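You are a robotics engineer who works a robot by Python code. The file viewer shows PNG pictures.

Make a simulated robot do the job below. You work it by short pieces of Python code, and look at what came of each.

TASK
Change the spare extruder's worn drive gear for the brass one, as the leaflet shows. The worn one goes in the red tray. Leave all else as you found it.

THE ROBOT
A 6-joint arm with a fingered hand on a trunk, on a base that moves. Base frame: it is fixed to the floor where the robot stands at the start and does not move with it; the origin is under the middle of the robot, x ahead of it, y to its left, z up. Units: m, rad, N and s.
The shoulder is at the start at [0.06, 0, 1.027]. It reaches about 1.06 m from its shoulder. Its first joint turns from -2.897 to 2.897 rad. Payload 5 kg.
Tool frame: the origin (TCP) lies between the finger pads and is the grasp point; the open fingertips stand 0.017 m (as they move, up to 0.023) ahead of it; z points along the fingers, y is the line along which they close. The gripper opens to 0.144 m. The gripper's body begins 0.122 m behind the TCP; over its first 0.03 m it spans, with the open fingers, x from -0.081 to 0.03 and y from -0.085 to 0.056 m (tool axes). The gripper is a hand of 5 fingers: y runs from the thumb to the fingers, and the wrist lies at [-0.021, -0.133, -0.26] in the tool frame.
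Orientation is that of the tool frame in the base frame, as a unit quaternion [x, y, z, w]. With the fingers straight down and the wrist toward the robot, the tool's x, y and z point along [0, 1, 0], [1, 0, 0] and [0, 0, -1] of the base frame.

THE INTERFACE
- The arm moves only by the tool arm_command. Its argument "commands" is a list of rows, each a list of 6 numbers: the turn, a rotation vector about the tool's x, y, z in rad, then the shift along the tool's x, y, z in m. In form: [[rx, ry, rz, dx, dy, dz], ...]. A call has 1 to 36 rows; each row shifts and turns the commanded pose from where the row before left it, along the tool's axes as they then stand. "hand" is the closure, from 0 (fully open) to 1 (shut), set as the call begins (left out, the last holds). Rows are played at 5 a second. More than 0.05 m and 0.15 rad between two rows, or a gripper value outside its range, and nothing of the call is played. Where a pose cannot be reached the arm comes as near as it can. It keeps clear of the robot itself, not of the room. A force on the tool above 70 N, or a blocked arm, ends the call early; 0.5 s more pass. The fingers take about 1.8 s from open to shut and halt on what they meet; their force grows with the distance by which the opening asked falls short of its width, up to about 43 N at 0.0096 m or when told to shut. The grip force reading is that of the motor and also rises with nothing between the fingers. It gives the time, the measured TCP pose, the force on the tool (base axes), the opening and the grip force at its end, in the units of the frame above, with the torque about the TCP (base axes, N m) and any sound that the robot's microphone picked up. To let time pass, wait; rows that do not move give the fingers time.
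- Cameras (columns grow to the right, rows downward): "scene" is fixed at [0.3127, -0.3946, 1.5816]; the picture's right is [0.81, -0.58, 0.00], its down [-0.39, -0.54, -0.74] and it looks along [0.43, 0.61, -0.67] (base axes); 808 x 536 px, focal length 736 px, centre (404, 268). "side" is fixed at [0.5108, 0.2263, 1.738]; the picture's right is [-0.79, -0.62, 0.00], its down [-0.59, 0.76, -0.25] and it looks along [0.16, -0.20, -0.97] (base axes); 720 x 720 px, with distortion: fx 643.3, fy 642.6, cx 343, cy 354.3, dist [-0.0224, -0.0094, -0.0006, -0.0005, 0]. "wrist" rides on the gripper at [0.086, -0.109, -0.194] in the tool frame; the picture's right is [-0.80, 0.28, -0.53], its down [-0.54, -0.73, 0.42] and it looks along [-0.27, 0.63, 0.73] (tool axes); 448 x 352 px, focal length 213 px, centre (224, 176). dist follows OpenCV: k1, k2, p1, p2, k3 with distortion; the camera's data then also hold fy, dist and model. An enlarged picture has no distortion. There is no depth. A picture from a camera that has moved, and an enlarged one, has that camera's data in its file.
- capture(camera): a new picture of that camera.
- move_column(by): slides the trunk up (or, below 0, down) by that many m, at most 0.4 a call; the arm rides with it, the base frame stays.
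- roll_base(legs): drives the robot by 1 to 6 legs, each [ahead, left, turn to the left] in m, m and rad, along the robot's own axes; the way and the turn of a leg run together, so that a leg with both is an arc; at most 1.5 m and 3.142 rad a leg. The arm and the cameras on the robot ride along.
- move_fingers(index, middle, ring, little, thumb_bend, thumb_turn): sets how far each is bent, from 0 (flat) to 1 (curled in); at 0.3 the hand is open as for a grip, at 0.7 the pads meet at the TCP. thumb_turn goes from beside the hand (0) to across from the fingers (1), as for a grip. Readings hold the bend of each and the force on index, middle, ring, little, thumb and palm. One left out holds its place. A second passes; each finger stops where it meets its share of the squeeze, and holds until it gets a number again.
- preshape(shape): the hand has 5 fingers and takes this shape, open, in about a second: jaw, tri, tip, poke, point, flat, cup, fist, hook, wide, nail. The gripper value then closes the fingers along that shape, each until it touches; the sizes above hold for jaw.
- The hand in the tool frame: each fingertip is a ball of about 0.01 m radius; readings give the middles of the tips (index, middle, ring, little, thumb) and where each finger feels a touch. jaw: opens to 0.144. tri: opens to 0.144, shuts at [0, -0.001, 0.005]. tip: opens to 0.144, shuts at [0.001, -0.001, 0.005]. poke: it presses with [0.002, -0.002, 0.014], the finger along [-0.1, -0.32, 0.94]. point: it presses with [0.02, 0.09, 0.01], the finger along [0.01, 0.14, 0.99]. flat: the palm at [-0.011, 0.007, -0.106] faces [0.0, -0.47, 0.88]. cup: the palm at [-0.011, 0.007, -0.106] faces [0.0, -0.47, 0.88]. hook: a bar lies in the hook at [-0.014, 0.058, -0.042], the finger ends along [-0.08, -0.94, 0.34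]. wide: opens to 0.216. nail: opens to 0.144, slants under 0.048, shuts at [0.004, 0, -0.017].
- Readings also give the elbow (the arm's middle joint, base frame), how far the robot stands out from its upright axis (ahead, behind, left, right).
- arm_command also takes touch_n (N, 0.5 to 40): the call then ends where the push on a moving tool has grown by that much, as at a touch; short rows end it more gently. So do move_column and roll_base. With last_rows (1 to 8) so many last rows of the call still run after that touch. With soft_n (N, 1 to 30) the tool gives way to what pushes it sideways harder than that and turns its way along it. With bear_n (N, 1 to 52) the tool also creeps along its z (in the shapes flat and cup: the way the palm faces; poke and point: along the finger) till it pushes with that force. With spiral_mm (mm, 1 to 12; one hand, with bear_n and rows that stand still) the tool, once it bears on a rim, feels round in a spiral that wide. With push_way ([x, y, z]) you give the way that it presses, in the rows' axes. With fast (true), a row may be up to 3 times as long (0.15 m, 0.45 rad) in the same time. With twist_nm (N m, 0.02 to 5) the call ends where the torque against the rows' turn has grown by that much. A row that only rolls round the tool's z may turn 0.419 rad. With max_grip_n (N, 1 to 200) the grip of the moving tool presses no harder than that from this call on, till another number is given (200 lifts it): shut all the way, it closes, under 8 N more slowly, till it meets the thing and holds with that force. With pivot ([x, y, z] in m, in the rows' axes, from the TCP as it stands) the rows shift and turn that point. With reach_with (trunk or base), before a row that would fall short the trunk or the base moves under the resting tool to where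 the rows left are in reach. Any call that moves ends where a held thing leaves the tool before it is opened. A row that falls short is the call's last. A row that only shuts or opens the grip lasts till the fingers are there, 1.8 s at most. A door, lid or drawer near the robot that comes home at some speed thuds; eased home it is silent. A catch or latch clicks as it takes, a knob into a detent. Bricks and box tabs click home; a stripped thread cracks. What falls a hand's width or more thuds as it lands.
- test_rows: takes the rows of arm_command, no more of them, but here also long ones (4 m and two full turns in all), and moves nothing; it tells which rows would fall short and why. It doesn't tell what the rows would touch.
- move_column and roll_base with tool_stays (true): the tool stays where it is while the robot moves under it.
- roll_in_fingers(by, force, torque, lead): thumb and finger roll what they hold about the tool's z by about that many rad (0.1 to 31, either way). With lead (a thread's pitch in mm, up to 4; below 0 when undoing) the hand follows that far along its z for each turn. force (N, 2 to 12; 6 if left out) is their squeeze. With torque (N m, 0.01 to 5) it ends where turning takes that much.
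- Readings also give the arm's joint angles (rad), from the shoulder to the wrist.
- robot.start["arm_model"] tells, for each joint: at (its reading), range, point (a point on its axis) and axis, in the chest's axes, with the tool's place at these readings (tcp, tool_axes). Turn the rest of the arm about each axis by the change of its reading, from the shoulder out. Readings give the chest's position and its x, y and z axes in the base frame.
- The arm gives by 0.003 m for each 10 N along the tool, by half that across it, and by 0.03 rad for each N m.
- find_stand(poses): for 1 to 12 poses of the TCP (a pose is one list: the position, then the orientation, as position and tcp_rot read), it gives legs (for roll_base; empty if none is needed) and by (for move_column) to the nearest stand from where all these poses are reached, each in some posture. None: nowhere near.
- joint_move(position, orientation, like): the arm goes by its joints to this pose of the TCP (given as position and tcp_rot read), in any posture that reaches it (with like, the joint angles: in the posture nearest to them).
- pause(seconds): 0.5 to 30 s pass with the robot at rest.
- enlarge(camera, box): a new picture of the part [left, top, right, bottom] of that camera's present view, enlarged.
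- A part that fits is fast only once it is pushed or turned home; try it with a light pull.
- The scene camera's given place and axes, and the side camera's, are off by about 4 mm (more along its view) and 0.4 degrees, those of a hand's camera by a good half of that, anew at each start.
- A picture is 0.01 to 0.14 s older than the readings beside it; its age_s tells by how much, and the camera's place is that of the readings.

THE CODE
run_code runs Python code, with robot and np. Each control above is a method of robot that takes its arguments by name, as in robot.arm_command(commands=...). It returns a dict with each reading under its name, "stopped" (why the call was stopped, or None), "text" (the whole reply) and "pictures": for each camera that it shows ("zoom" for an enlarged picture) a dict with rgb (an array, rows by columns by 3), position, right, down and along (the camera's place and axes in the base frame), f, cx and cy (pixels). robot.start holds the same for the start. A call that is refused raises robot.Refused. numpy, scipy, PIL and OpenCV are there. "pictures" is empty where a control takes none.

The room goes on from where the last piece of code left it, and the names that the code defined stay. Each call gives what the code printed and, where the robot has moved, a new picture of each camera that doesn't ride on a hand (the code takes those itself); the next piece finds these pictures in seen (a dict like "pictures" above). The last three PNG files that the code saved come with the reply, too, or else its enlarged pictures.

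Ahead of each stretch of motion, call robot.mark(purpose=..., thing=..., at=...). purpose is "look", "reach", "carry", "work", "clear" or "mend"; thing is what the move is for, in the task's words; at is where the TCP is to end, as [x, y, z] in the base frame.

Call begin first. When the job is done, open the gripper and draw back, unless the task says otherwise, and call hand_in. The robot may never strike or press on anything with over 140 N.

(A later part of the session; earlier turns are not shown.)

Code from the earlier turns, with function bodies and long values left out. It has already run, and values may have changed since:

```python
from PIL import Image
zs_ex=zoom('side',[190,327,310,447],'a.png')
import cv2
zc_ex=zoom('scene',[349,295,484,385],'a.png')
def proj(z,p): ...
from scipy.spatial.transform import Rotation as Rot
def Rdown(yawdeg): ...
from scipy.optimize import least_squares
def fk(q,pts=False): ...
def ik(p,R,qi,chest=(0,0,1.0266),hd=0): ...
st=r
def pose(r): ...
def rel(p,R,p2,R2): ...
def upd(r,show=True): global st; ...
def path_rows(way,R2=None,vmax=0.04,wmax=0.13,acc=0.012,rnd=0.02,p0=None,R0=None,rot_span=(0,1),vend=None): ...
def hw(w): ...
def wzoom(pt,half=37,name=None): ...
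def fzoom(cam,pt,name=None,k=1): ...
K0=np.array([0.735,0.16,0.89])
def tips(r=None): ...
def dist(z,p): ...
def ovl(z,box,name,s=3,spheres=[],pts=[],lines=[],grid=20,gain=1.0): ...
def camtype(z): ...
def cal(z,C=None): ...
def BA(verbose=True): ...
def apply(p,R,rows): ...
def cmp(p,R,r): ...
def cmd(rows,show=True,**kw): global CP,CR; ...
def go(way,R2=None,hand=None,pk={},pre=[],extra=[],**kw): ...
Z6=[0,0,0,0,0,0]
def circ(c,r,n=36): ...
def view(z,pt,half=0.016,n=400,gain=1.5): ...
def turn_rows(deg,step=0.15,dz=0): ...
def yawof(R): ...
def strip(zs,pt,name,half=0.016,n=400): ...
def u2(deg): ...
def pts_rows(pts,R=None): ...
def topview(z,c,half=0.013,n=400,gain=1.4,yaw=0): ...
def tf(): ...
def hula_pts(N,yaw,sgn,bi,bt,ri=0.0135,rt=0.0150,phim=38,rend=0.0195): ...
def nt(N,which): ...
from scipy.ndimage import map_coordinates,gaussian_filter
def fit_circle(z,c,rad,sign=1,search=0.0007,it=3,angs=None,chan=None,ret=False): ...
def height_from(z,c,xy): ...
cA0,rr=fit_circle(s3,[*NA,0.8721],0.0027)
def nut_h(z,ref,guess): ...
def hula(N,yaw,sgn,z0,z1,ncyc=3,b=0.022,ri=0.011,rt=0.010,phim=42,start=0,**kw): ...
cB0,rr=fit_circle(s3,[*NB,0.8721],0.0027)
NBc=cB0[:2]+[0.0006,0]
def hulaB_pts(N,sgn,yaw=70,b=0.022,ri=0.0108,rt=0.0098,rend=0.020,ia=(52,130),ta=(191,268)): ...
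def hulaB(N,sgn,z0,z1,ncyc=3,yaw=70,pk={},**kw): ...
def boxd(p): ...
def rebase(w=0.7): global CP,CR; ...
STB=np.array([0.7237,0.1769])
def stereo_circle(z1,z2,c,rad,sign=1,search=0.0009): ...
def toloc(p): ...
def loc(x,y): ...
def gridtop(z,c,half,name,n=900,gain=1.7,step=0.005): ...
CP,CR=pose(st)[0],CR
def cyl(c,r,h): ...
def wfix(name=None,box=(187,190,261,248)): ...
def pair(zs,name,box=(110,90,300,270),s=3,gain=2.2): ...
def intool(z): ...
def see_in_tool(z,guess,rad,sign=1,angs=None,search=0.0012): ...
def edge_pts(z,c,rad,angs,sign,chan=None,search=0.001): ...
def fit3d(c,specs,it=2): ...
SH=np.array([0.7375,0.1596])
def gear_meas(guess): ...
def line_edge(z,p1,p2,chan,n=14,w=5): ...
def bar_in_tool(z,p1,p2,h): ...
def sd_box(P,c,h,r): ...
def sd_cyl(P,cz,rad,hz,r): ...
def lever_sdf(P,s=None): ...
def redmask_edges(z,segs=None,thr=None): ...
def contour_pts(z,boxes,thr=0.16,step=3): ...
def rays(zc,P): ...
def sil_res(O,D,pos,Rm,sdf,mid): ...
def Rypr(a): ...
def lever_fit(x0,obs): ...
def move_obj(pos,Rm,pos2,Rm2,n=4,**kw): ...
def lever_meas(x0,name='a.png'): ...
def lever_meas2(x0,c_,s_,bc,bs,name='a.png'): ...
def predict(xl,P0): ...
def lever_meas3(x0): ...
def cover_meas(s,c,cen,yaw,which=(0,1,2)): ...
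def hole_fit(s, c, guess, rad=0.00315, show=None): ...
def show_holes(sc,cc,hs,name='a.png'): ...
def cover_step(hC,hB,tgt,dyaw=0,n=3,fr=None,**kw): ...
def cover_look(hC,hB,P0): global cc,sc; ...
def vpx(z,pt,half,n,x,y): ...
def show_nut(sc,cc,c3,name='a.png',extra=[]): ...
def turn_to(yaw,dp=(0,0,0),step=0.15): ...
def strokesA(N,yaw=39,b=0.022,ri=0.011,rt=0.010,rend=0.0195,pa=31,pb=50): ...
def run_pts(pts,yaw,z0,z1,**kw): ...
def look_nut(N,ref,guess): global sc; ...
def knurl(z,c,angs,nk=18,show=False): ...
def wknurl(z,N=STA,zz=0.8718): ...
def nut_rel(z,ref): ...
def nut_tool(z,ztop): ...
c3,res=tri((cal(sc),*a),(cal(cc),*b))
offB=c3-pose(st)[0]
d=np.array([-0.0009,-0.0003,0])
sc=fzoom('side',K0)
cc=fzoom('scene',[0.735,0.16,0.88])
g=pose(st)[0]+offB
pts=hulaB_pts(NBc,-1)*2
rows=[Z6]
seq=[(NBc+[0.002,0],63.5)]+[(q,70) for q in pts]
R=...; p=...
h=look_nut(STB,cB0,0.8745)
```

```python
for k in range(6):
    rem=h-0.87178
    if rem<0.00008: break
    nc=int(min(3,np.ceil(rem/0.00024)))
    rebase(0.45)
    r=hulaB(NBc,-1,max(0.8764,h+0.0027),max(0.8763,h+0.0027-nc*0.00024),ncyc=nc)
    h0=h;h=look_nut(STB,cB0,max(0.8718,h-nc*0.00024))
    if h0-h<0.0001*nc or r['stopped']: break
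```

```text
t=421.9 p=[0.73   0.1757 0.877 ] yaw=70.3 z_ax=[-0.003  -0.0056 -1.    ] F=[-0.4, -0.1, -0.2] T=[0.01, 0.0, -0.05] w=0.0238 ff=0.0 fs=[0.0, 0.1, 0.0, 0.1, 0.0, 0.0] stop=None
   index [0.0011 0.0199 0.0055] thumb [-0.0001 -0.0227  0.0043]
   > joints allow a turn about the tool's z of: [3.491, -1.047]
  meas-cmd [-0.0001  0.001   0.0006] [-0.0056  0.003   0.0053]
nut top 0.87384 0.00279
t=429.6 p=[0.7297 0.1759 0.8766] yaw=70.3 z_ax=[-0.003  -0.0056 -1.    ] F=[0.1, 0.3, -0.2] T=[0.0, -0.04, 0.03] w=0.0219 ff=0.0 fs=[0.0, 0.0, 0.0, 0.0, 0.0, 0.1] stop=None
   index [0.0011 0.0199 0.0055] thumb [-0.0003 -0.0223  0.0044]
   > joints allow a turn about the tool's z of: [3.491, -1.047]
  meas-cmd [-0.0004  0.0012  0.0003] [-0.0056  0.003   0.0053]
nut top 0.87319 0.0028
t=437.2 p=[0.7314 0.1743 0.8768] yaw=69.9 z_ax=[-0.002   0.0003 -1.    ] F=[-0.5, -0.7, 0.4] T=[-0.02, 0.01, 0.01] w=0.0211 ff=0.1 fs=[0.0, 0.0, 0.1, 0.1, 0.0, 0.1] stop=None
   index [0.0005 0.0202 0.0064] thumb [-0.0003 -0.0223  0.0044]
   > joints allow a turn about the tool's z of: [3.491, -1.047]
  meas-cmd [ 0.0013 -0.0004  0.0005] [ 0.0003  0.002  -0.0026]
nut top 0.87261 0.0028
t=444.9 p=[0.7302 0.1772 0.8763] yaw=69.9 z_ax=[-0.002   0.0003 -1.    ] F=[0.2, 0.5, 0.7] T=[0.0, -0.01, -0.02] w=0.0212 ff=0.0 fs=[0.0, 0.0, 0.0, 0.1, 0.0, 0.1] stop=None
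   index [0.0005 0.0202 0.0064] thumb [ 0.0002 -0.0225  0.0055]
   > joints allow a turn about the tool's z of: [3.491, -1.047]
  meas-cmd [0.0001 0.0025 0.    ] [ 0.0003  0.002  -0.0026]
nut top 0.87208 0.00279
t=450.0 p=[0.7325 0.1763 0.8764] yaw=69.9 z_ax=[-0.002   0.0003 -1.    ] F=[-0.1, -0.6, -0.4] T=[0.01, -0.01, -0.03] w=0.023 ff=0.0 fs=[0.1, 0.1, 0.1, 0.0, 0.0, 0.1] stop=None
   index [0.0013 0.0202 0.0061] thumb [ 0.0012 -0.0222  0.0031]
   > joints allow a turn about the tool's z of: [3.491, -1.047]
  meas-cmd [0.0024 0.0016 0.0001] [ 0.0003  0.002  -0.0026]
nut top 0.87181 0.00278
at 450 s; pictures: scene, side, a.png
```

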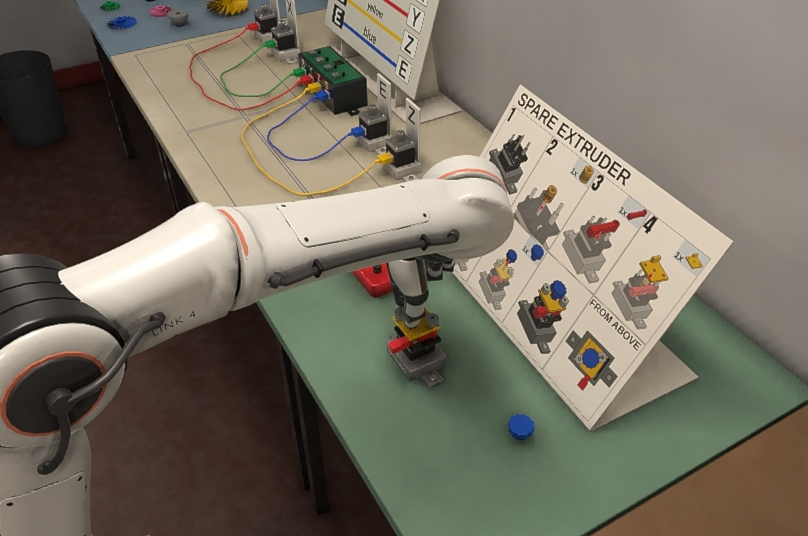

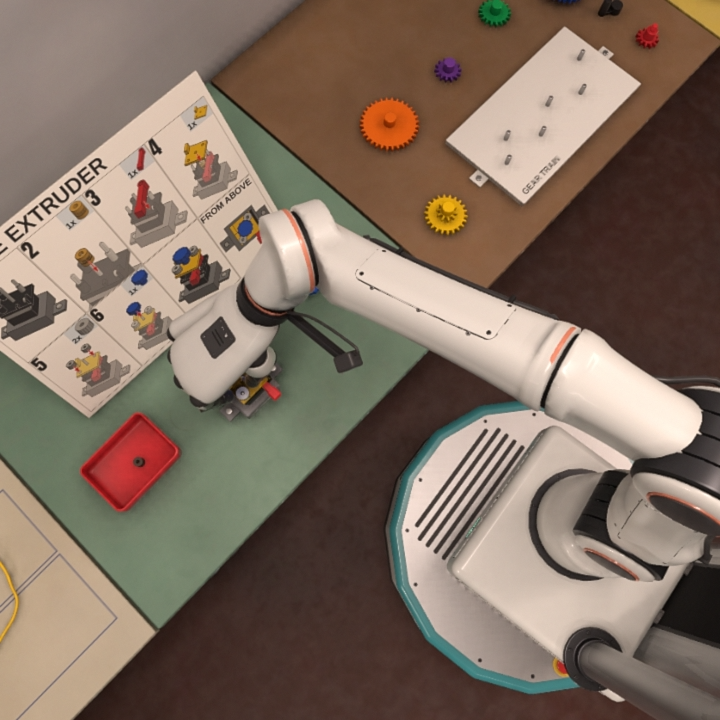

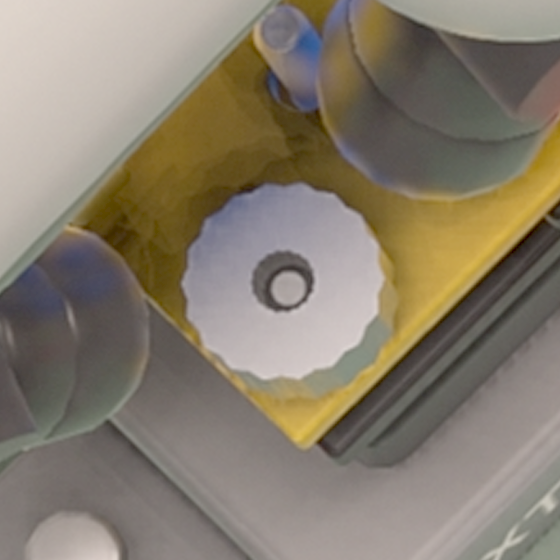

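```python
robot.mark(purpose='work',thing='second thumb nut: tighten',at=[0.7238,0.1768,0.876])
sB_0=sc
angB=np.r_[150:215:1]
print(nut_rel(sB_0,cB0),knurl(sB_0,[*cB0[:2],0.8718],np.r_[-70:30:1]))
rebase(0.7)
rows=[];p,R=CP,CR;T0=np.array([0.7236,0.1768,0.8760])
for fp,yaw in [(0.6,72),(0.95,78),(1,83),(1,84)]:
    q=CP+(T0-CP)*fp;Rq=Rdown(yaw);rows.append(rel(p,R,q,Rq));p,R=q,Rq
r=cmd(rows)
print(np.mean(tips(),0)[:2]-STB)
h=look_nut(STB,cB0,0.8718)
wq=wfix();print(nut_tool(wq,0.8718))
```

```text
(np.float64(0.87126), np.float64(0.00278), array([0.7238, 0.1767, 0.868 ]), np.float64(0.00151), np.float64(0.8718)) [(18, np.float64(0.133), np.float64(19.57))]
t=451.3 p=[0.7228 0.1758 0.8765] yaw=84.2 z_ax=[ 0.0018 -0.0041 -1.    ] F=[-0.1, 0.2, 0.3] T=[0.03, 0.0, -0.02] w=0.023 ff=0.0 fs=[0.0, 0.0, 0.0, 0.1, 0.0, 0.0] stop=None
   index [0.0013 0.0202 0.0061] thumb [ 0.0012 -0.0222  0.0031]
   > joints allow a turn about the tool's z of: [3.665, -0.873]
  meas-cmd [-0.0008 -0.001   0.0005] [-0.0041 -0.0018  0.0027]
[-0.0022 -0.002 ]
nut top 0.87176 0.00279
(array([ 0.0022, -0.0006,  0.0047]), np.float64(0.0028004679314700028))
at 451 s; pictures: scene, side, a.png
```

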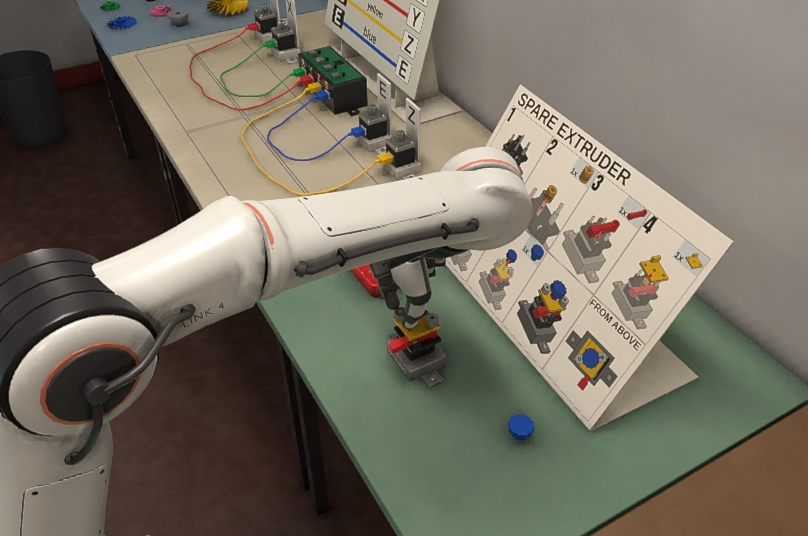

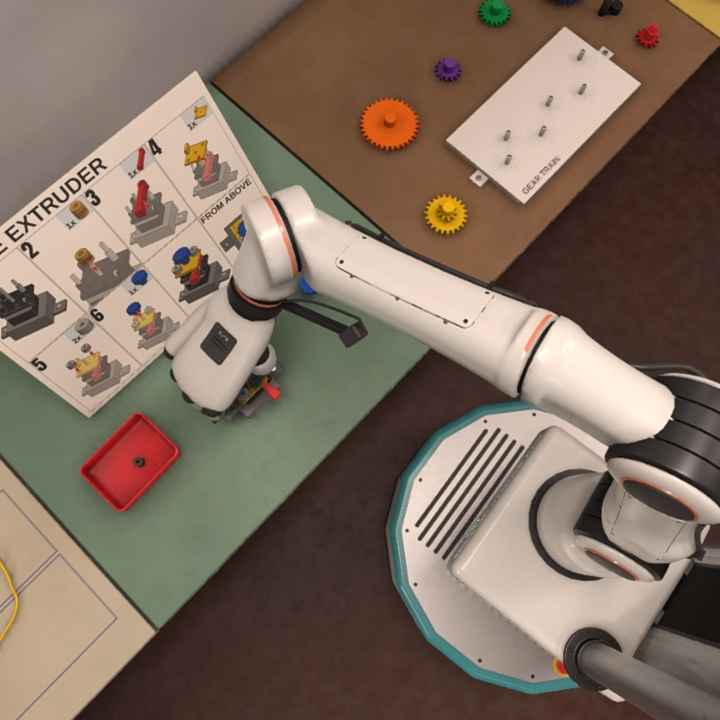

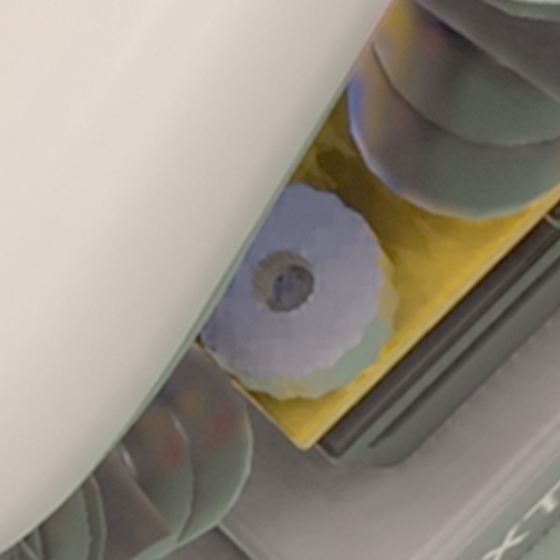

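```python
r=cmd(pts_rows([CP+[0.001,0.001,-0.0004]])+[Z6]*2,hand=1.0,max_grip_n=10)
sB_1=fzoom('side',K0);y0=np.degrees(np.arctan2(*pose(st)[1][1::-1,1]))
r=cmd(turn_to(52,(0,0,0),step=0.07),twist_nm=0.11)
h=look_nut(STB,cB0,0.8718);sB_2=sc;y1=np.degrees(np.arctan2(*pose(st)[1][1::-1,1]))
print('hand turned',y1-y0)
for z in (sB_0,sB_2): print(knurl(z,[*cB0[:2],0.8718],np.r_[-70:0:1]),knurl(z,[*cB0[:2],0.8718],np.r_[110:190:1]))
Image.fromarray(np.hstack([topview(z,[*cB0[:2],0.8718],half=0.012,n=400,gain=1.6) for z in (sB_0,sB_1,sB_2)])).save('b.png')
```

```text
t=452.4 p=[0.7229 0.1768 0.878 ] yaw=84.0 z_ax=[-0.0002 -0.004  -1.    ] F=[-0.6, 0.7, 0.4] T=[0.02, 0.01, 0.0] w=0.014 ff=10.7 fs=[7.9, 0.0, 0.1, 0.0, 7.3, 0.0] stop=None
   index [0.0008 0.0148 0.0048] thumb [-0.0004 -0.0177  0.0039]
   > mean force: [-0.58, 0.69, 0.5]
   > touch: [[-0.0006, 0.0084, 0.0073], -, -, -, [0.0011, -0.0098, 0.0076]]
   > joints allow a turn about the tool's z of: [3.665, -0.873]
  meas-cmd [-0.0017 -0.001   0.0024] [-0.004   0.0002  0.0007]
t=454.5 p=[0.7233 0.1777 0.8778] yaw=52.2 z_ax=[ 0.0032  0.0031 -1.    ] F=[-0.3, 1.8, 2.0] T=[0.0, -0.01, 0.04] w=0.016 ff=10.0 fs=[9.4, 0.0, 0.1, 0.0, 7.6, 0.1] stop=None
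   index [0.0027 0.0145 0.005 ] thumb [ 0.0001 -0.0179  0.003 ]
   > touch: [[-0.0002, 0.0084, 0.0063], -, -, -, [-0.0015, -0.0101, 0.007]]
   > joints allow a turn about the tool's z of: [3.142, -1.396]
  meas-cmd [-0.0013 -0.0001  0.0022] [ 0.0031 -0.0032  0.0033]
nut top 0.87174 0.00279
hand turned -31.852674966524795
[(18, np.float64(0.123), np.float64(19.18))] [(18, np.float64(0.173), np.float64(19.41))]
[(18, np.float64(0.064), np.float64(18.84))] [(18, np.float64(0.178), np.float64(5.73))]
at 454 s; pictures: scene, side, a.png, b.png
```

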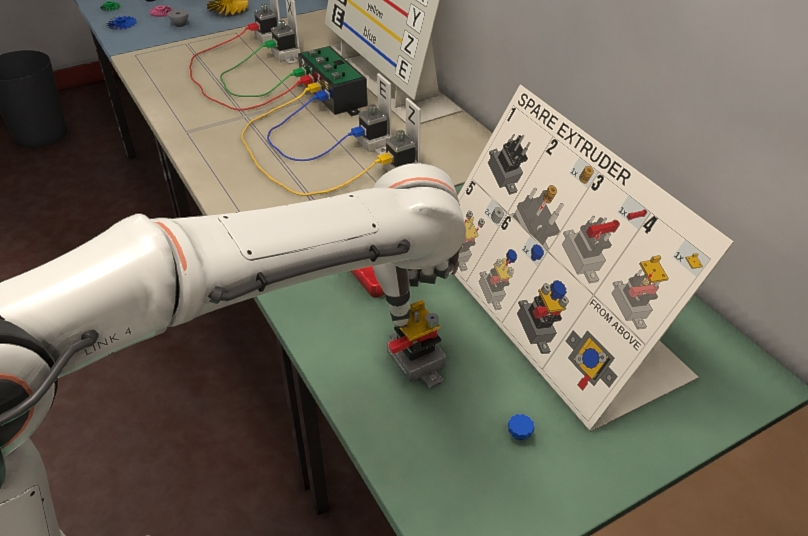

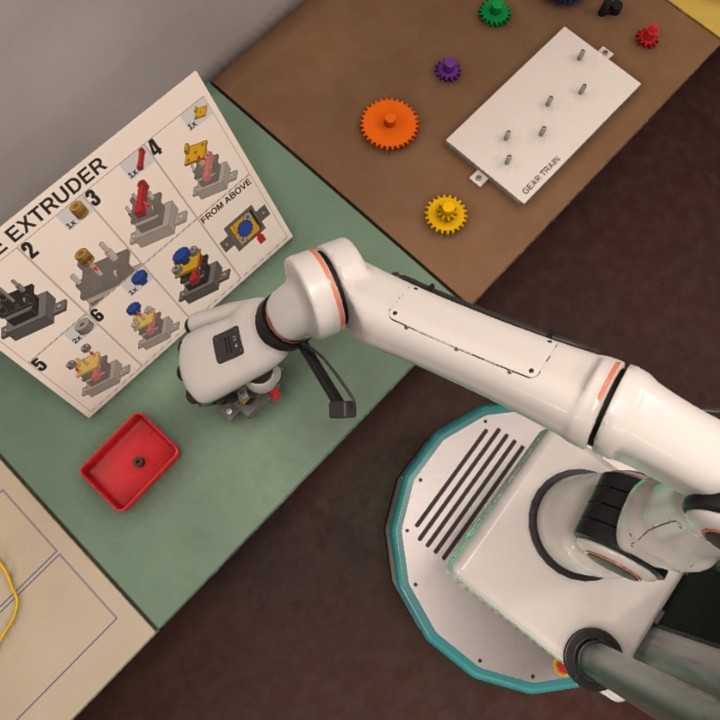

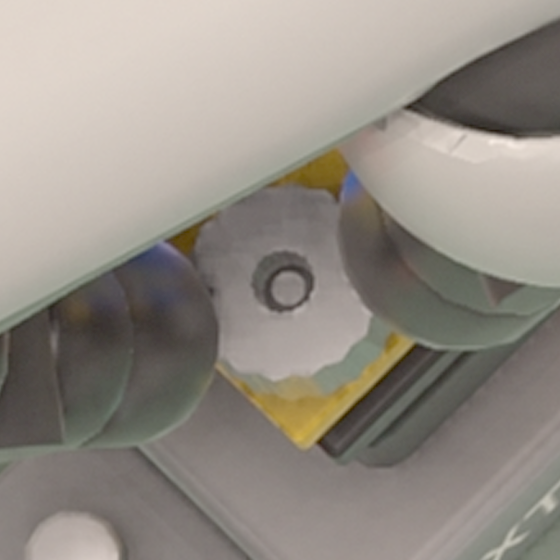

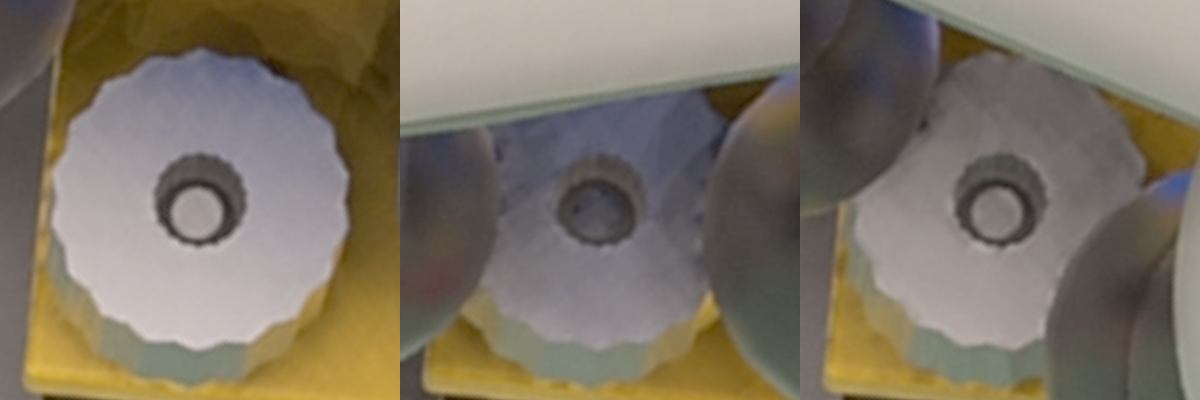

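```python
print([knurl(z,[*cB0[:2],0.8718],np.r_[140:215:1]) for z in (sB_0,sB_1,sB_2)])
rebase(0.8)
T0=np.array([0.7237,0.1768,0.8755])
r=cmd([Z6]+turn_to(82,T0-CP),hand=float(hw(0.022)))
sB_3=fzoom('side',K0);print(knurl(sB_3,[*cB0[:2],0.8718],np.r_[140:215:1]))
print(np.mean(tips(),0)-np.r_[STB,0.8718])
Image.fromarray(topview(sB_3,[*cB0[:2],0.8718],half=0.035,n=700,gain=1.6)).save('b.png')
```

```text
[[(18, np.float64(0.171), np.float64(19.51))], [(18, np.float64(0.157), np.float64(19.56))], [(18, np.float64(0.147), np.float64(6.34))]]
t=456.8 p=[0.724  0.1765 0.8748] yaw=82.1 z_ax=[ 0.0024  0.0058 -1.    ] F=[1.4, 0.7, 1.2] T=[-0.03, 0.03, 0.01] w=0.0226 ff=0.0 fs=[0.0, 0.1, 0.0, 0.0, 1.5, 0.0] stop=None
   index [0.0008 0.0207 0.0068] thumb [ 0.0001 -0.0218  0.0037]
   > touch: [-, -, -, -, [0.0054, -0.0257, 0.0174]]
   > joints allow a turn about the tool's z of: [3.665, -0.873]
  meas-cmd [ 0.0003 -0.0003 -0.0007] [ 0.0046 -0.0021  0.0016]
[(18, np.float64(0.165), np.float64(5.95))]
[-0.0002 -0.0009 -0.0023]
at 457 s; pictures: scene, side, b.png
```

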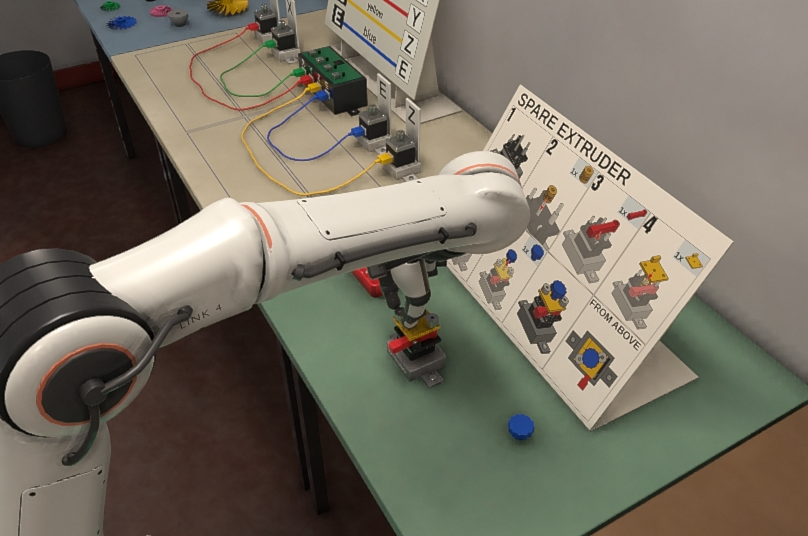

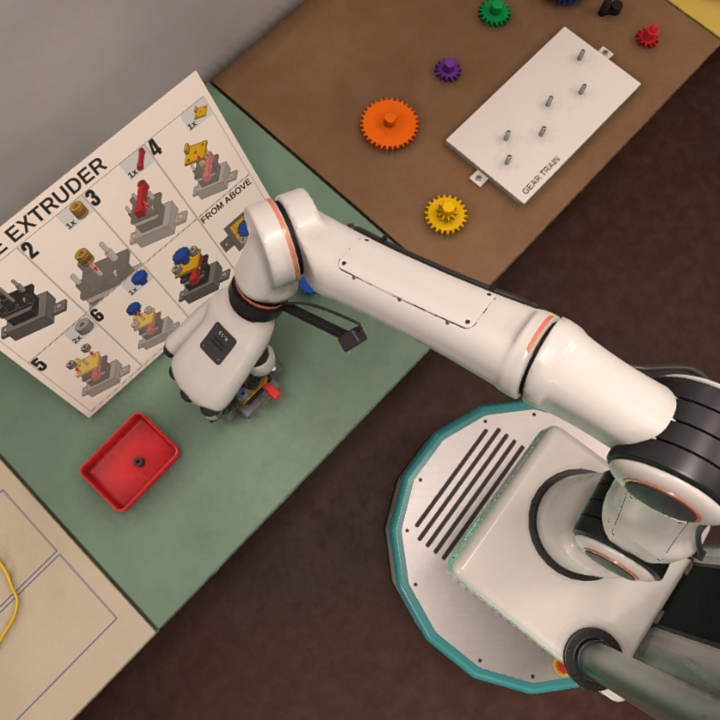

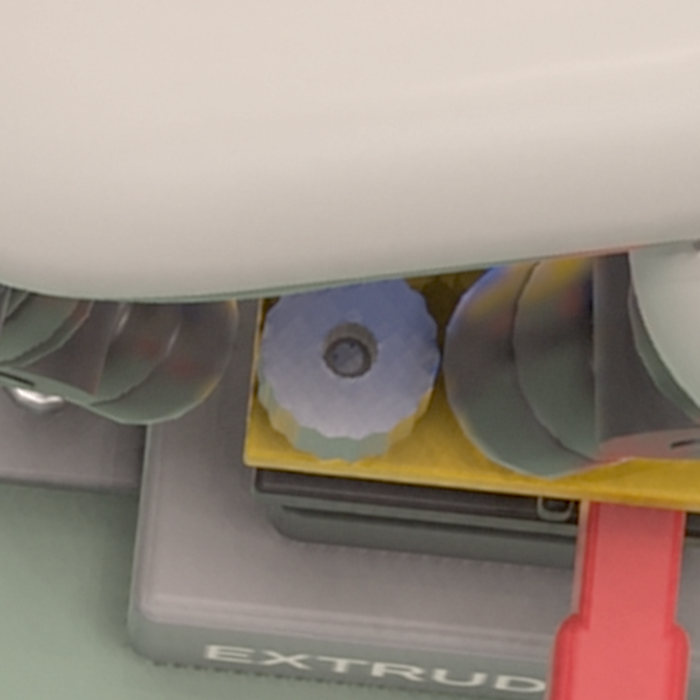

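```python
r=cmd(pts_rows([CP+[0.0,0.0,0.0004]])+[Z6]*2,hand=1.0,max_grip_n=10)
y0=np.degrees(np.arctan2(*pose(st)[1][1::-1,1]))
r=cmd(turn_to(52,(0,0,0),step=0.07),twist_nm=0.11)
h=look_nut(STB,cB0,0.8718);sB_4=sc;y1=np.degrees(np.arctan2(*pose(st)[1][1::-1,1]))
print('hand turned',y1-y0)
print([knurl(z,[*cB0[:2],0.8718],np.r_[120:195:1]) for z in (sB_2,sB_3,sB_4)],nut_rel(sB_4,cB0))
```

```text
t=458.5 p=[0.7236 0.1761 0.8747] yaw=81.9 z_ax=[-0.0016  0.0061 -1.    ] F=[0.6, 0.3, 1.5] T=[-0.02, -0.02, -0.01] w=0.0131 ff=10.3 fs=[9.7, 0.0, 0.1, 0.0, 9.6, 0.0] stop=None
   index [0.0011 0.0163 0.0058] thumb [ 0.0005 -0.0168  0.0038]
   > mean force: [0.16, 0.87, 0.85]
   > touch: [[0.0015, 0.0084, 0.0063], -, -, -, [0.0008, -0.0086, 0.0062]]
   > joints allow a turn about the tool's z of: [3.665, -0.873]
  meas-cmd [-0.0001 -0.0007 -0.0012] [ 0.0049  0.0019 -0.0026]
t=460.5 p=[0.7233 0.1764 0.8748] yaw=51.8 z_ax=[-0.005   0.0039 -1.    ] F=[-1.5, 1.8, -0.3] T=[-0.02, 0.03, 0.11] w=0.0125 ff=10.2 fs=[11.4, 0.0, 0.0, 0.1, 10.2, 0.0] stop=None
   index [0.0023 0.0155 0.0054] thumb [-0.0026 -0.0166  0.0037]
   > touch: [[-0.0013, 0.009, 0.0062], -, -, -, [0.0007, -0.0083, 0.0051]]
   > joints allow a turn about the tool's z of: [3.142, -1.396]
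  meas-cmd [-0.0004 -0.0004 -0.0011] [ 0.003   0.0059 -0.003 ]
nut top 0.87172 0.00278
hand turned -30.027341331290522
[[(18, np.float64(0.168), np.float64(5.74))], [(18, np.float64(0.155), np.float64(6.18))], [(18, np.float64(0.194), np.float64(10.91))]] (np.float64(0.87119), np.float64(0.00279), array([0.7238, 0.1767, 0.868 ]), np.float64(0.00151), np.float64(0.87172))
at 461 s; pictures: scene, side, a.png
```

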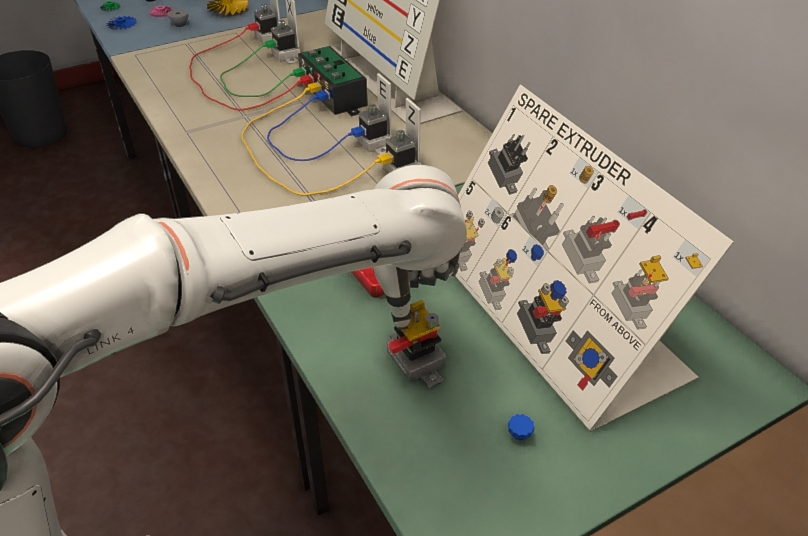

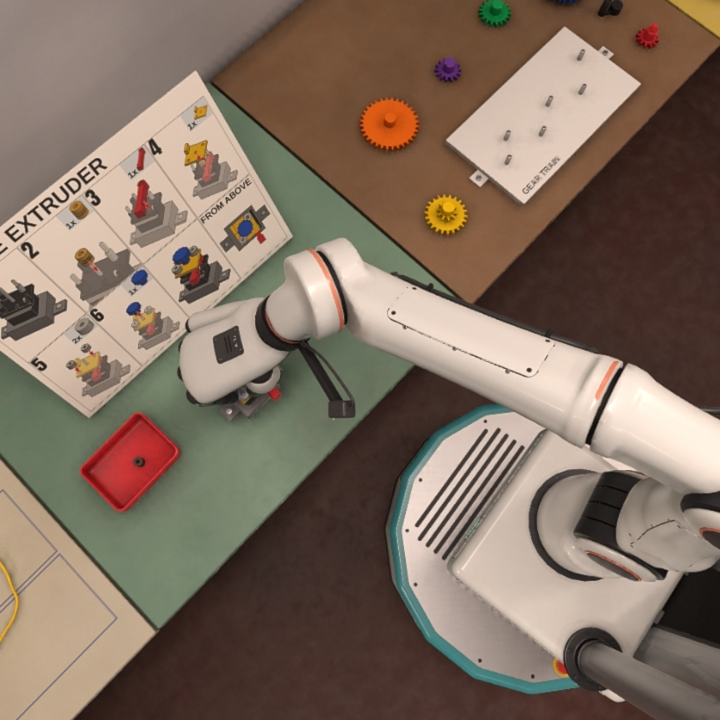

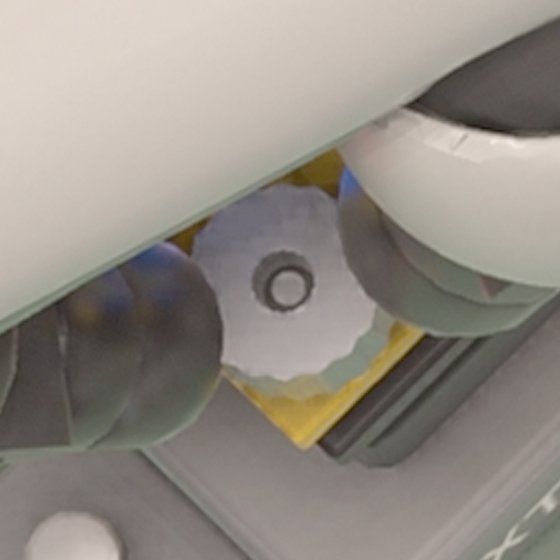

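```python
robot.mark(purpose='clear',thing='second thumb nut',at=[0.7237,0.1768,0.905])
rebase(0.7)
p=CP.copy()
r=go([[p[0],p[1],0.903]],Rdown(56),hand=hw(0.022),pre=[Z6],pk=dict(acc=0.008,vend=0.02))
KP=np.array([0.7692,-0.0244])
robot.mark(purpose='reach',thing='blue knob',at=[0.7695,-0.0240,0.8055])
r=go([[p[0]+0.001,p[1]-0.004,0.912],[0.76,0.03,0.90],[*KP,0.86],[*KP,0.832]],Rdown(84),hand=hw(0.05),pk=dict(rnd=[0.008,0.04,0.02],vend=0.006,rot_span=(0.03,0.85)))
print(np.mean(tips(),0))
sk=fzoom('side',[*KP,0.805]);ck=fzoom('scene',[*KP,0.805])
Image.fromarray(np.hstack([view(z,np.array([*KP,0.803]),half=0.035,n=560,gain=1.6) for z in (sk,ck)])).save('a.png')
sc=fzoom('side',K0)
Image.fromarray(view(sc,np.array([*SH,0.865]),half=0.045,n=700,gain=1.6)).save('b.png')
print(nut_rel(sc,cA0),nut_rel(sc,cB0))
```

```text
t=462.8 p=[0.7232 0.1763 0.9014] yaw=55.8 z_ax=[-0.0006 -0.0019 -1.    ] F=[0.9, 0.6, -0.2] T=[-0.01, 0.0, 0.0] w=0.0224 ff=0.1 fs=[0.1, 0.1, 0.0, 0.1, 0.0, 0.0] stop=None
   index [0.001  0.0221 0.0057] thumb [-0.0002 -0.0223  0.0043]
   > joints allow a turn about the tool's z of: [2.967, -1.222]
  meas-cmd [-0.0002 -0.0002 -0.0016] [-0.0019  0.0006 -0.0033]
t=465.3 p=[ 0.7683 -0.0253  0.8307] yaw=83.9 z_ax=[-0.0019  0.0021 -1.    ] F=[0.7, 1.0, -0.6] T=[-0.01, -0.01, -0.03] w=0.0487 ff=0.1 fs=[0.1, 0.0, 0.1, 0.0, 0.1, 0.0] stop=None
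   index [0.0004 0.0348 0.0057] thumb [-0.0009 -0.0366  0.0039]
   > joints allow a turn about the tool's z of: [1.396, -0.524]
  meas-cmd [-0.0009 -0.0009 -0.0013] [ 0.0021  0.0019 -0.0013]
[ 0.7684 -0.0262  0.8259]
(np.float64(0.87125), np.float64(0.00278), array([0.7515, 0.1426, 0.868 ]), np.float64(0.0015), np.float64(0.87187)) (np.float64(0.87123), np.float64(0.00277), array([0.7238, 0.1767, 0.868 ]), np.float64(0.00152), np.float64(0.87176))
at 465 s; pictures: scene, side, a.png, b.png
```

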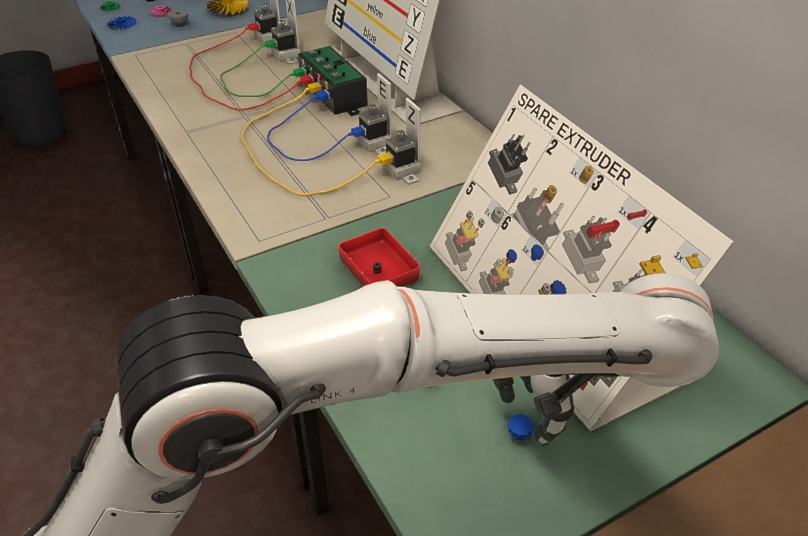

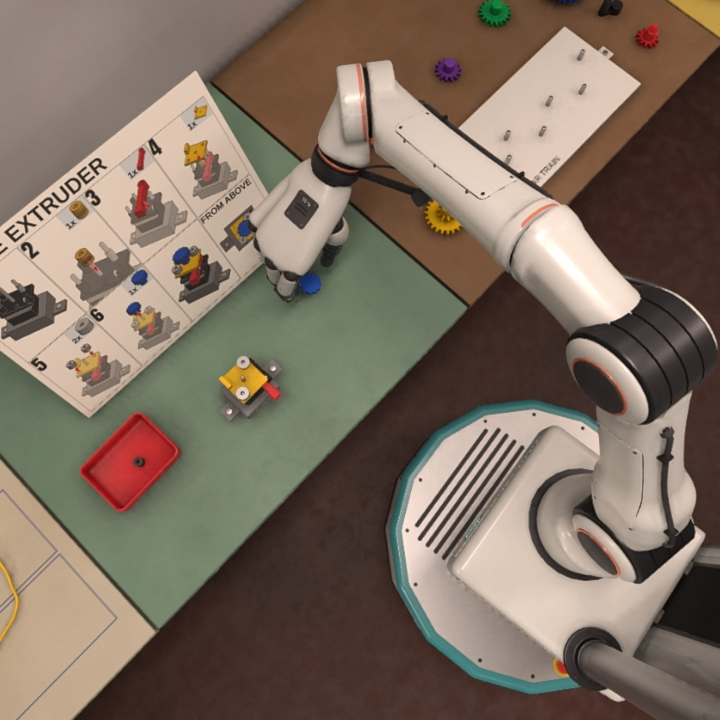

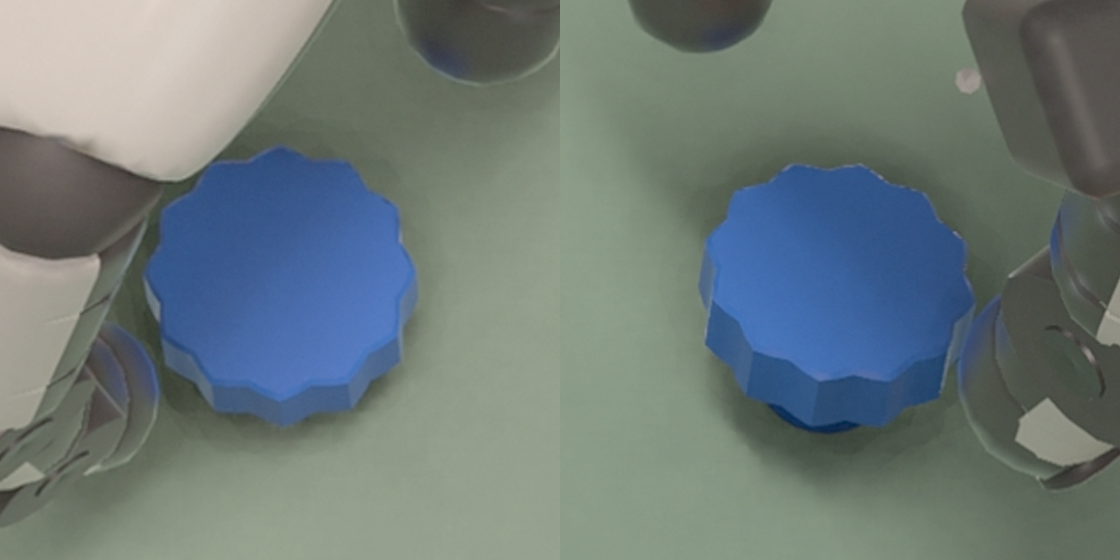

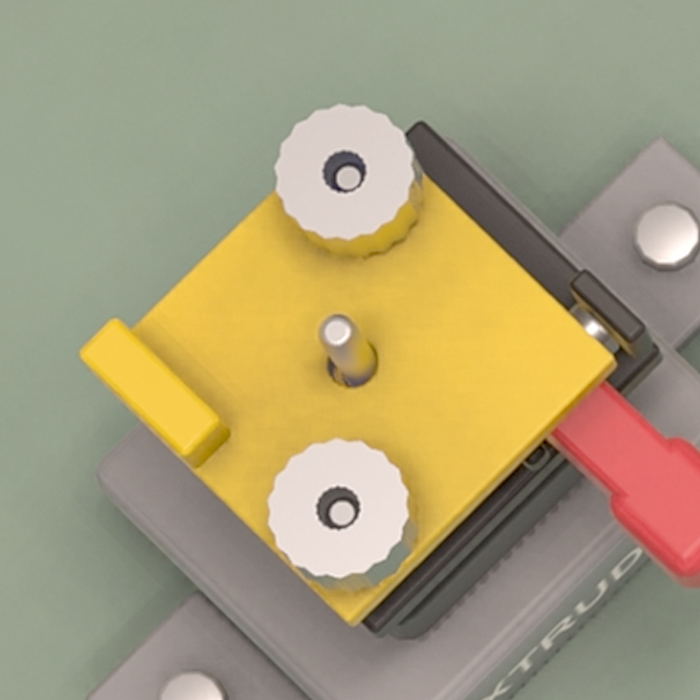

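```python
KS=[0.0170,0.0153,0.0085]   # crest radius, valley radius, head height
def knob_sdf(P,ph,s=None):
    rc,rv,H=KS if s is None else s
    r=np.hypot(P[...,0],P[...,1]);a=np.abs((np.arctan2(P[...,1],P[...,0])-ph+np.pi/12)%(np.pi/6)-np.pi/12)
    x,y=r*np.cos(a),r*np.sin(a);B=np.array([rv*np.cos(np.pi/12),rv*np.sin(np.pi/12)]);t=B-[rc,0];n=np.array([t[1],-t[0]])/np.linalg.norm(t)
    d=(x-rc)*n[0]+y*n[1]
    return np.maximum(d,np.abs(P[...,2]+H/2)-H/2)
def blue_pts(z,c,R=0.024,thr=0.10,step=3):
    im=z['rgb'].astype(float);g=gaussian_filter((im[...,2]-(im[...,0]+im[...,1])/2)/(im.sum(2)+20),0.6)
    G=cv2.resize(g,None,fx=4,fy=4,interpolation=cv2.INTER_CUBIC)
    cs,_=cv2.findContours((G>thr).astype(np.uint8),cv2.RETR_EXTERNAL,cv2.CHAIN_APPROX_NONE)
    u,v=proj(cal(z),c);k=max(cs,key=cv2.contourArea)
    P=(k[::4*step,0]+0.5)/4-0.5
    return P
ims=[]
for z in (sk,ck):
    P_=blue_pts(z,np.r_[KP,0.803]);u,v=proj(cal(z),np.r_[KP,0.803]);bx=(int(u-110),int(v-110),int(u+110),int(v+110))
    im=ovl(z,bx,None,2.5,gain=1.6,grid=0)
    for a,b in P_: cv2.circle(im,(int((a-bx[0]+.5)*2.5),int((b-bx[1]+.5)*2.5)),1,(0,255,0),-1)
    ims.append(im)
Image.fromarray(np.hstack(ims)).save('a.png')
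```

```text
at 465 s; pictures: a.png
```

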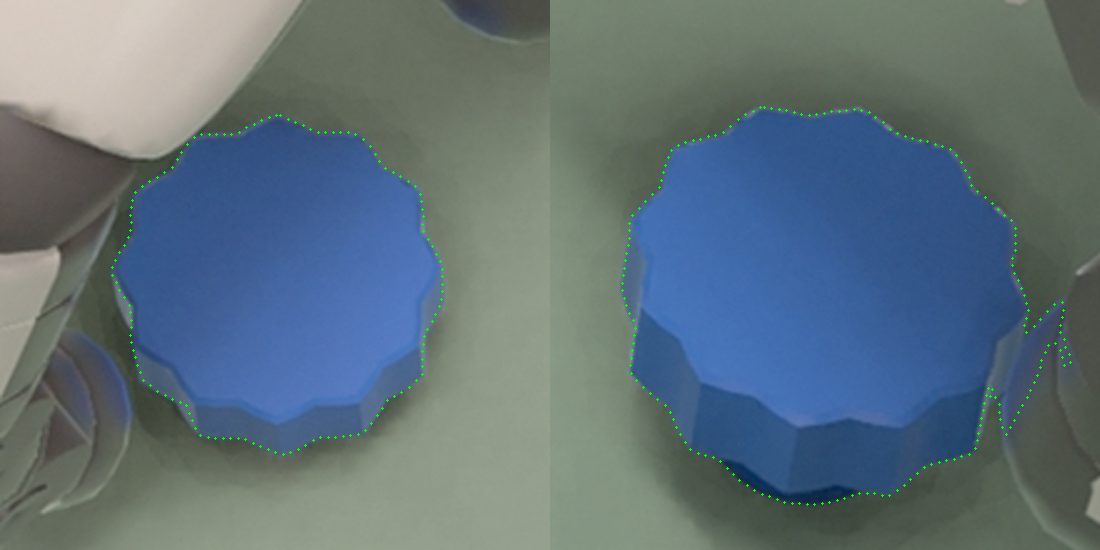

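```python
def kfull(P,ph,s):
    rc,rv,H,rs_,L=s
    return np.minimum(knob_sdf(P,ph,(rc,rv,H)),sd_cyl(P,-L/2,rs_,L/2,0.0002))
A=[rays(cal(z),blue_pts(z,np.r_[KP,0.803])) for z in (sk,ck)];O=np.vstack([a[0] for a in A]);D=np.vstack([a[1] for a in A])
f=lambda x:np.r_[sil_res(O,D,x[:3],np.eye(3),lambda P:kfull(P,x[3],[*x[4:8],x[2]-0.7815]),np.array([0,0,-0.008]))*1e4]
s=least_squares(f,[*KP,0.8055,np.radians(7.8),0.017,0.0153,0.009,0.009],x_scale=[1e-4]*3+[5e-3]+[1e-4]*4,loss='cauchy')
print(s.x,np.degrees(s.x[3]),np.median(abs(s.fun)));KSF=[*s.x[4:8],s.x[2]-0.7815];kx=s.x[:4].copy();print(KSF)
# the knob as it sat at the start
A=[rays(cal(z),blue_pts(z,np.r_[SH,0.885])) for z in (zs_ex,zc_ex)];O=np.vstack([a[0] for a in A]);D=np.vstack([a[1] for a in A])
best=None
for ph in np.radians([0,10,20]):
    s=least_squares(lambda x:sil_res(O,D,x[:3],np.eye(3),lambda P:kfull(P,x[3],KSF),np.array([0,0,-0.008]))*1e4,[*SH,0.8867,ph],x_scale=[1e-4]*3+[5e-3],loss='cauchy')
    if best is None or s.cost<best.cost: best=s
k_home=best.x.copy();print('home',k_home,np.degrees(k_home[3])%30,np.median(abs(best.fun)))
```

```text
[ 0.7689 -0.0246  0.8054  0.1458  0.017   0.0156  0.0096  0.0077] 8.353896893002016 1.2570314821107653
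[np.float64(0.017006844175539118), np.float64(0.015565092223283367), np.float64(0.009647535099859324), np.float64(0.007683830394236076), np.float64(0.023926159769130373)]
home [0.7375 0.1597 0.887  0.1574] 9.01552816721899 0.9704275618012731
at 465 s; pictures: none, as the robot has not moved
```

```python
KP=kx[:2].copy()
d=np.r_[KP-np.mean(tips(),0)[:2],0]*0.7
dz=0.8058-(0.5*pose(st)[0][2]+0.5*CP[2])
pts=[CP+d*min(1,f*3)+[0,0,dz*f] for f in (0.2,0.5,0.78,0.94,1)]
r=cmd(pts_rows(pts))
print(np.mean(tips(),0)-kx[:3])
sk=fzoom('side',[*KP,0.805]);wq=wfix()
Image.fromarray(np.hstack([topview(sk,[*KP,0.801],half=0.045,n=560,gain=1.6,yaw=-6),topview(wq,[*KP,0.801],half=0.045,n=560,gain=1.8,yaw=-6)])).save('a.png')
```

```text
t=466.6 p=[ 0.7682 -0.0249  0.8052] yaw=83.8 z_ax=[ 0.  0. -1.] F=[1.2, 0.4, 0.8] T=[0.01, -0.03, 0.04] w=0.0487 ff=0.1 fs=[0.0, 0.0, 0.1, 0.0, 0.1, 0.1] stop=None
   index [0.0004 0.0348 0.0057] thumb [-0.0009 -0.0366  0.0039]
   > joints allow a turn about the tool's z of: [1.222, -0.524]
  meas-cmd [-0.0013 -0.0017 -0.0013] [-0.      0.     -0.0033]
[-0.0006 -0.0013 -0.005 ]
at 467 s; pictures: scene, side, a.png
```

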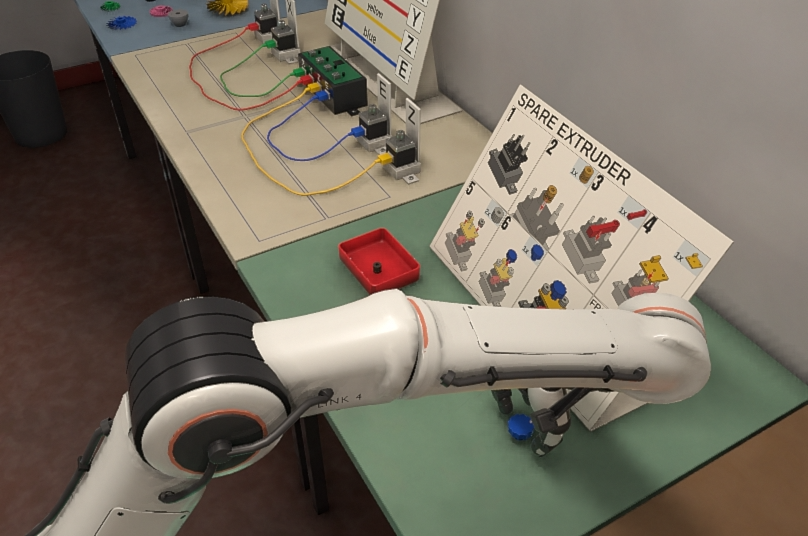

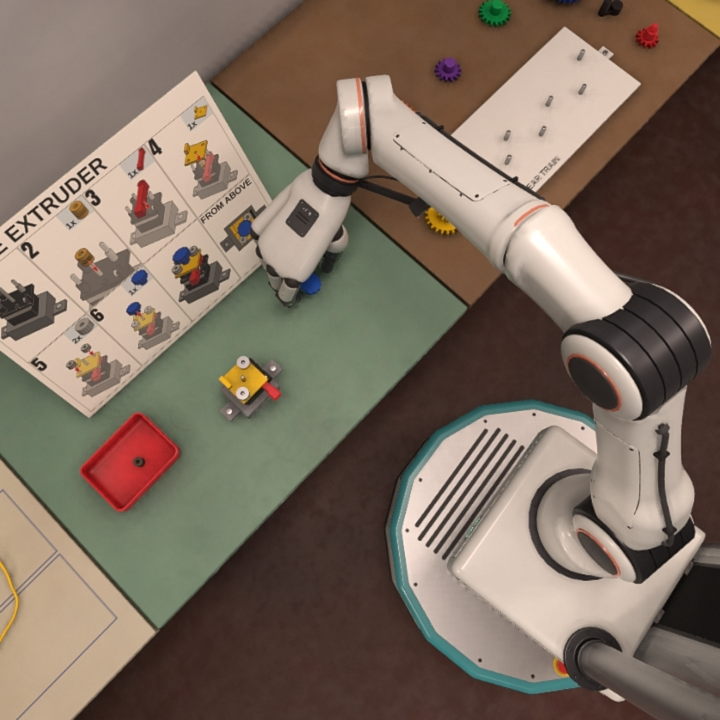

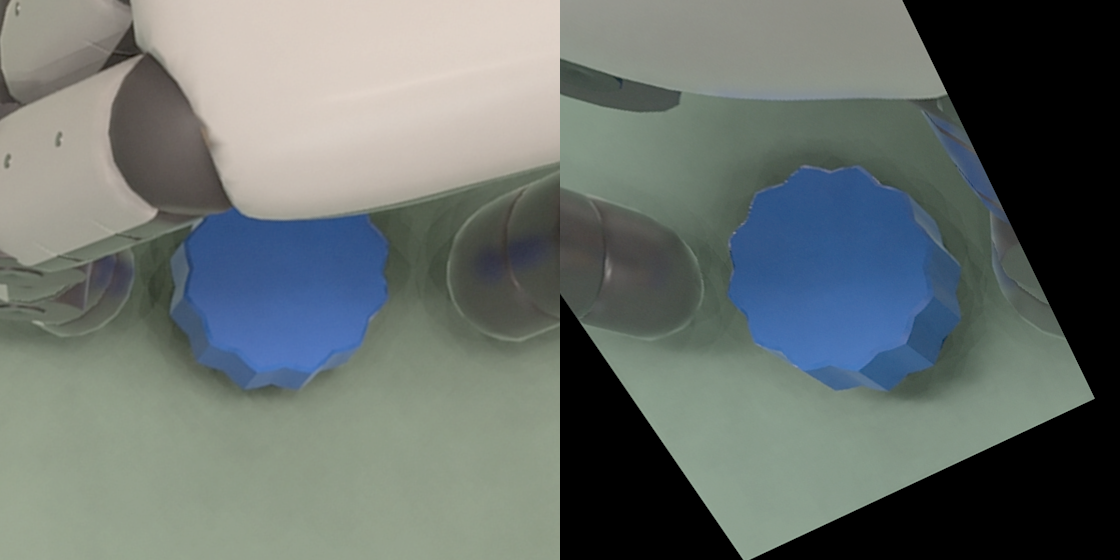

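```python
r=cmd(pts_rows([CP+[0.0001,0.0013,0.0002]])+[Z6]*4,hand=1.0,max_grip_n=18)
def knob_meas(x0,pt,name='a.png',cams=('side','scene')):
    zs=[fzoom(c,pt) for c in cams];Ps=[blue_pts(z,x0[:3]) for z in zs]
    A=[rays(cal(z),P_) for z,P_ in zip(zs,Ps)];O=np.vstack([a[0] for a in A]);D=np.vstack([a[1] for a in A])
    def f(x): return np.r_[sil_res(O,D,x[:3],Rot.from_rotvec([x[4],x[5],0]).as_matrix(),lambda P:kfull(P,x[3],KSF),np.array([0,0,-0.008]))*1e4,x[4:]/0.05]
    x=np.array(x0,float)
    for sc_ in (6,2,1):
        s=least_squares(f,x,x_scale=[1e-4]*3+[5e-3]*3,loss='cauchy',f_scale=sc_);x=s.x
    Rm=Rot.from_rotvec([x[4],x[5],0]).as_matrix();bot=x[:3]+Rm@[0,0,-KSF[4]]
    sd=np.sqrt(np.diag(np.linalg.inv(s.jac.T@s.jac)))
    print('knob top',x[:3],'phase',round(np.degrees(x[3]),1),'tilt',np.degrees(x[4:]),'sd',np.degrees(sd[4:]),'bottom',bot,'top-SH',x[:2]-SH,'bot-SH',bot[:2]-SH,'inl',(abs(s.fun)<3).sum(),'/',len(s.fun))
    ims=[];k=0
    for z,P_ in zip(zs,Ps):
        u,v=proj(cal(z),x[:3]-[0,0,0.012]);bx=(int(u-125),int(v-125),int(u+125),int(v+125))
        im=ovl(z,bx,None,2.2,gain=1.7,grid=0)
        for a,b in P_:
            cv2.circle(im,(int((a-bx[0]+.5)*2.2),int((b-bx[1]+.5)*2.2)),1,(0,255,0) if abs(s.fun[k])<3 else (255,0,0),-1);k+=1
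        ims.append(im)
    Image.fromarray(np.hstack(ims)).save(name);return x,zs
xk,zs=knob_meas(np.r_[kx,0,0],[*KP,0.805])
```

```text
t=468.1 p=[ 0.7696 -0.0238  0.8063] yaw=83.8 z_ax=[ 0.  0. -1.] F=[-0.9, -0.1, 1.1] T=[0.01, 0.01, -0.04] w=0.0303 ff=18.0 fs=[16.9, 0.0, 0.0, 0.0, 17.0, 0.1] stop=None
   index [-0.0003  0.0222  0.0049] thumb [-0.0001 -0.0264  0.0035]
   > mean force: [0.15, 0.15, 0.07]
   > touch: [[0.0004, 0.016, 0.0053], -, -, -, [-0.0001, -0.0184, 0.0042]]
   > joints allow a turn about the tool's z of: [1.222, -0.524]
  meas-cmd [-0.     -0.0019 -0.0004] [-0.      0.     -0.0033]
knob top [ 0.769  -0.0258  0.8065] phase 8.4 tilt [-0.671  -0.1227] sd [0.1109 0.1567] bottom [ 0.7691 -0.0261  0.7826] top-SH [ 0.0315 -0.1854] bot-SH [ 0.0316 -0.1857] inl 159 / 291
at 468 s; pictures: scene, side, a.png
```

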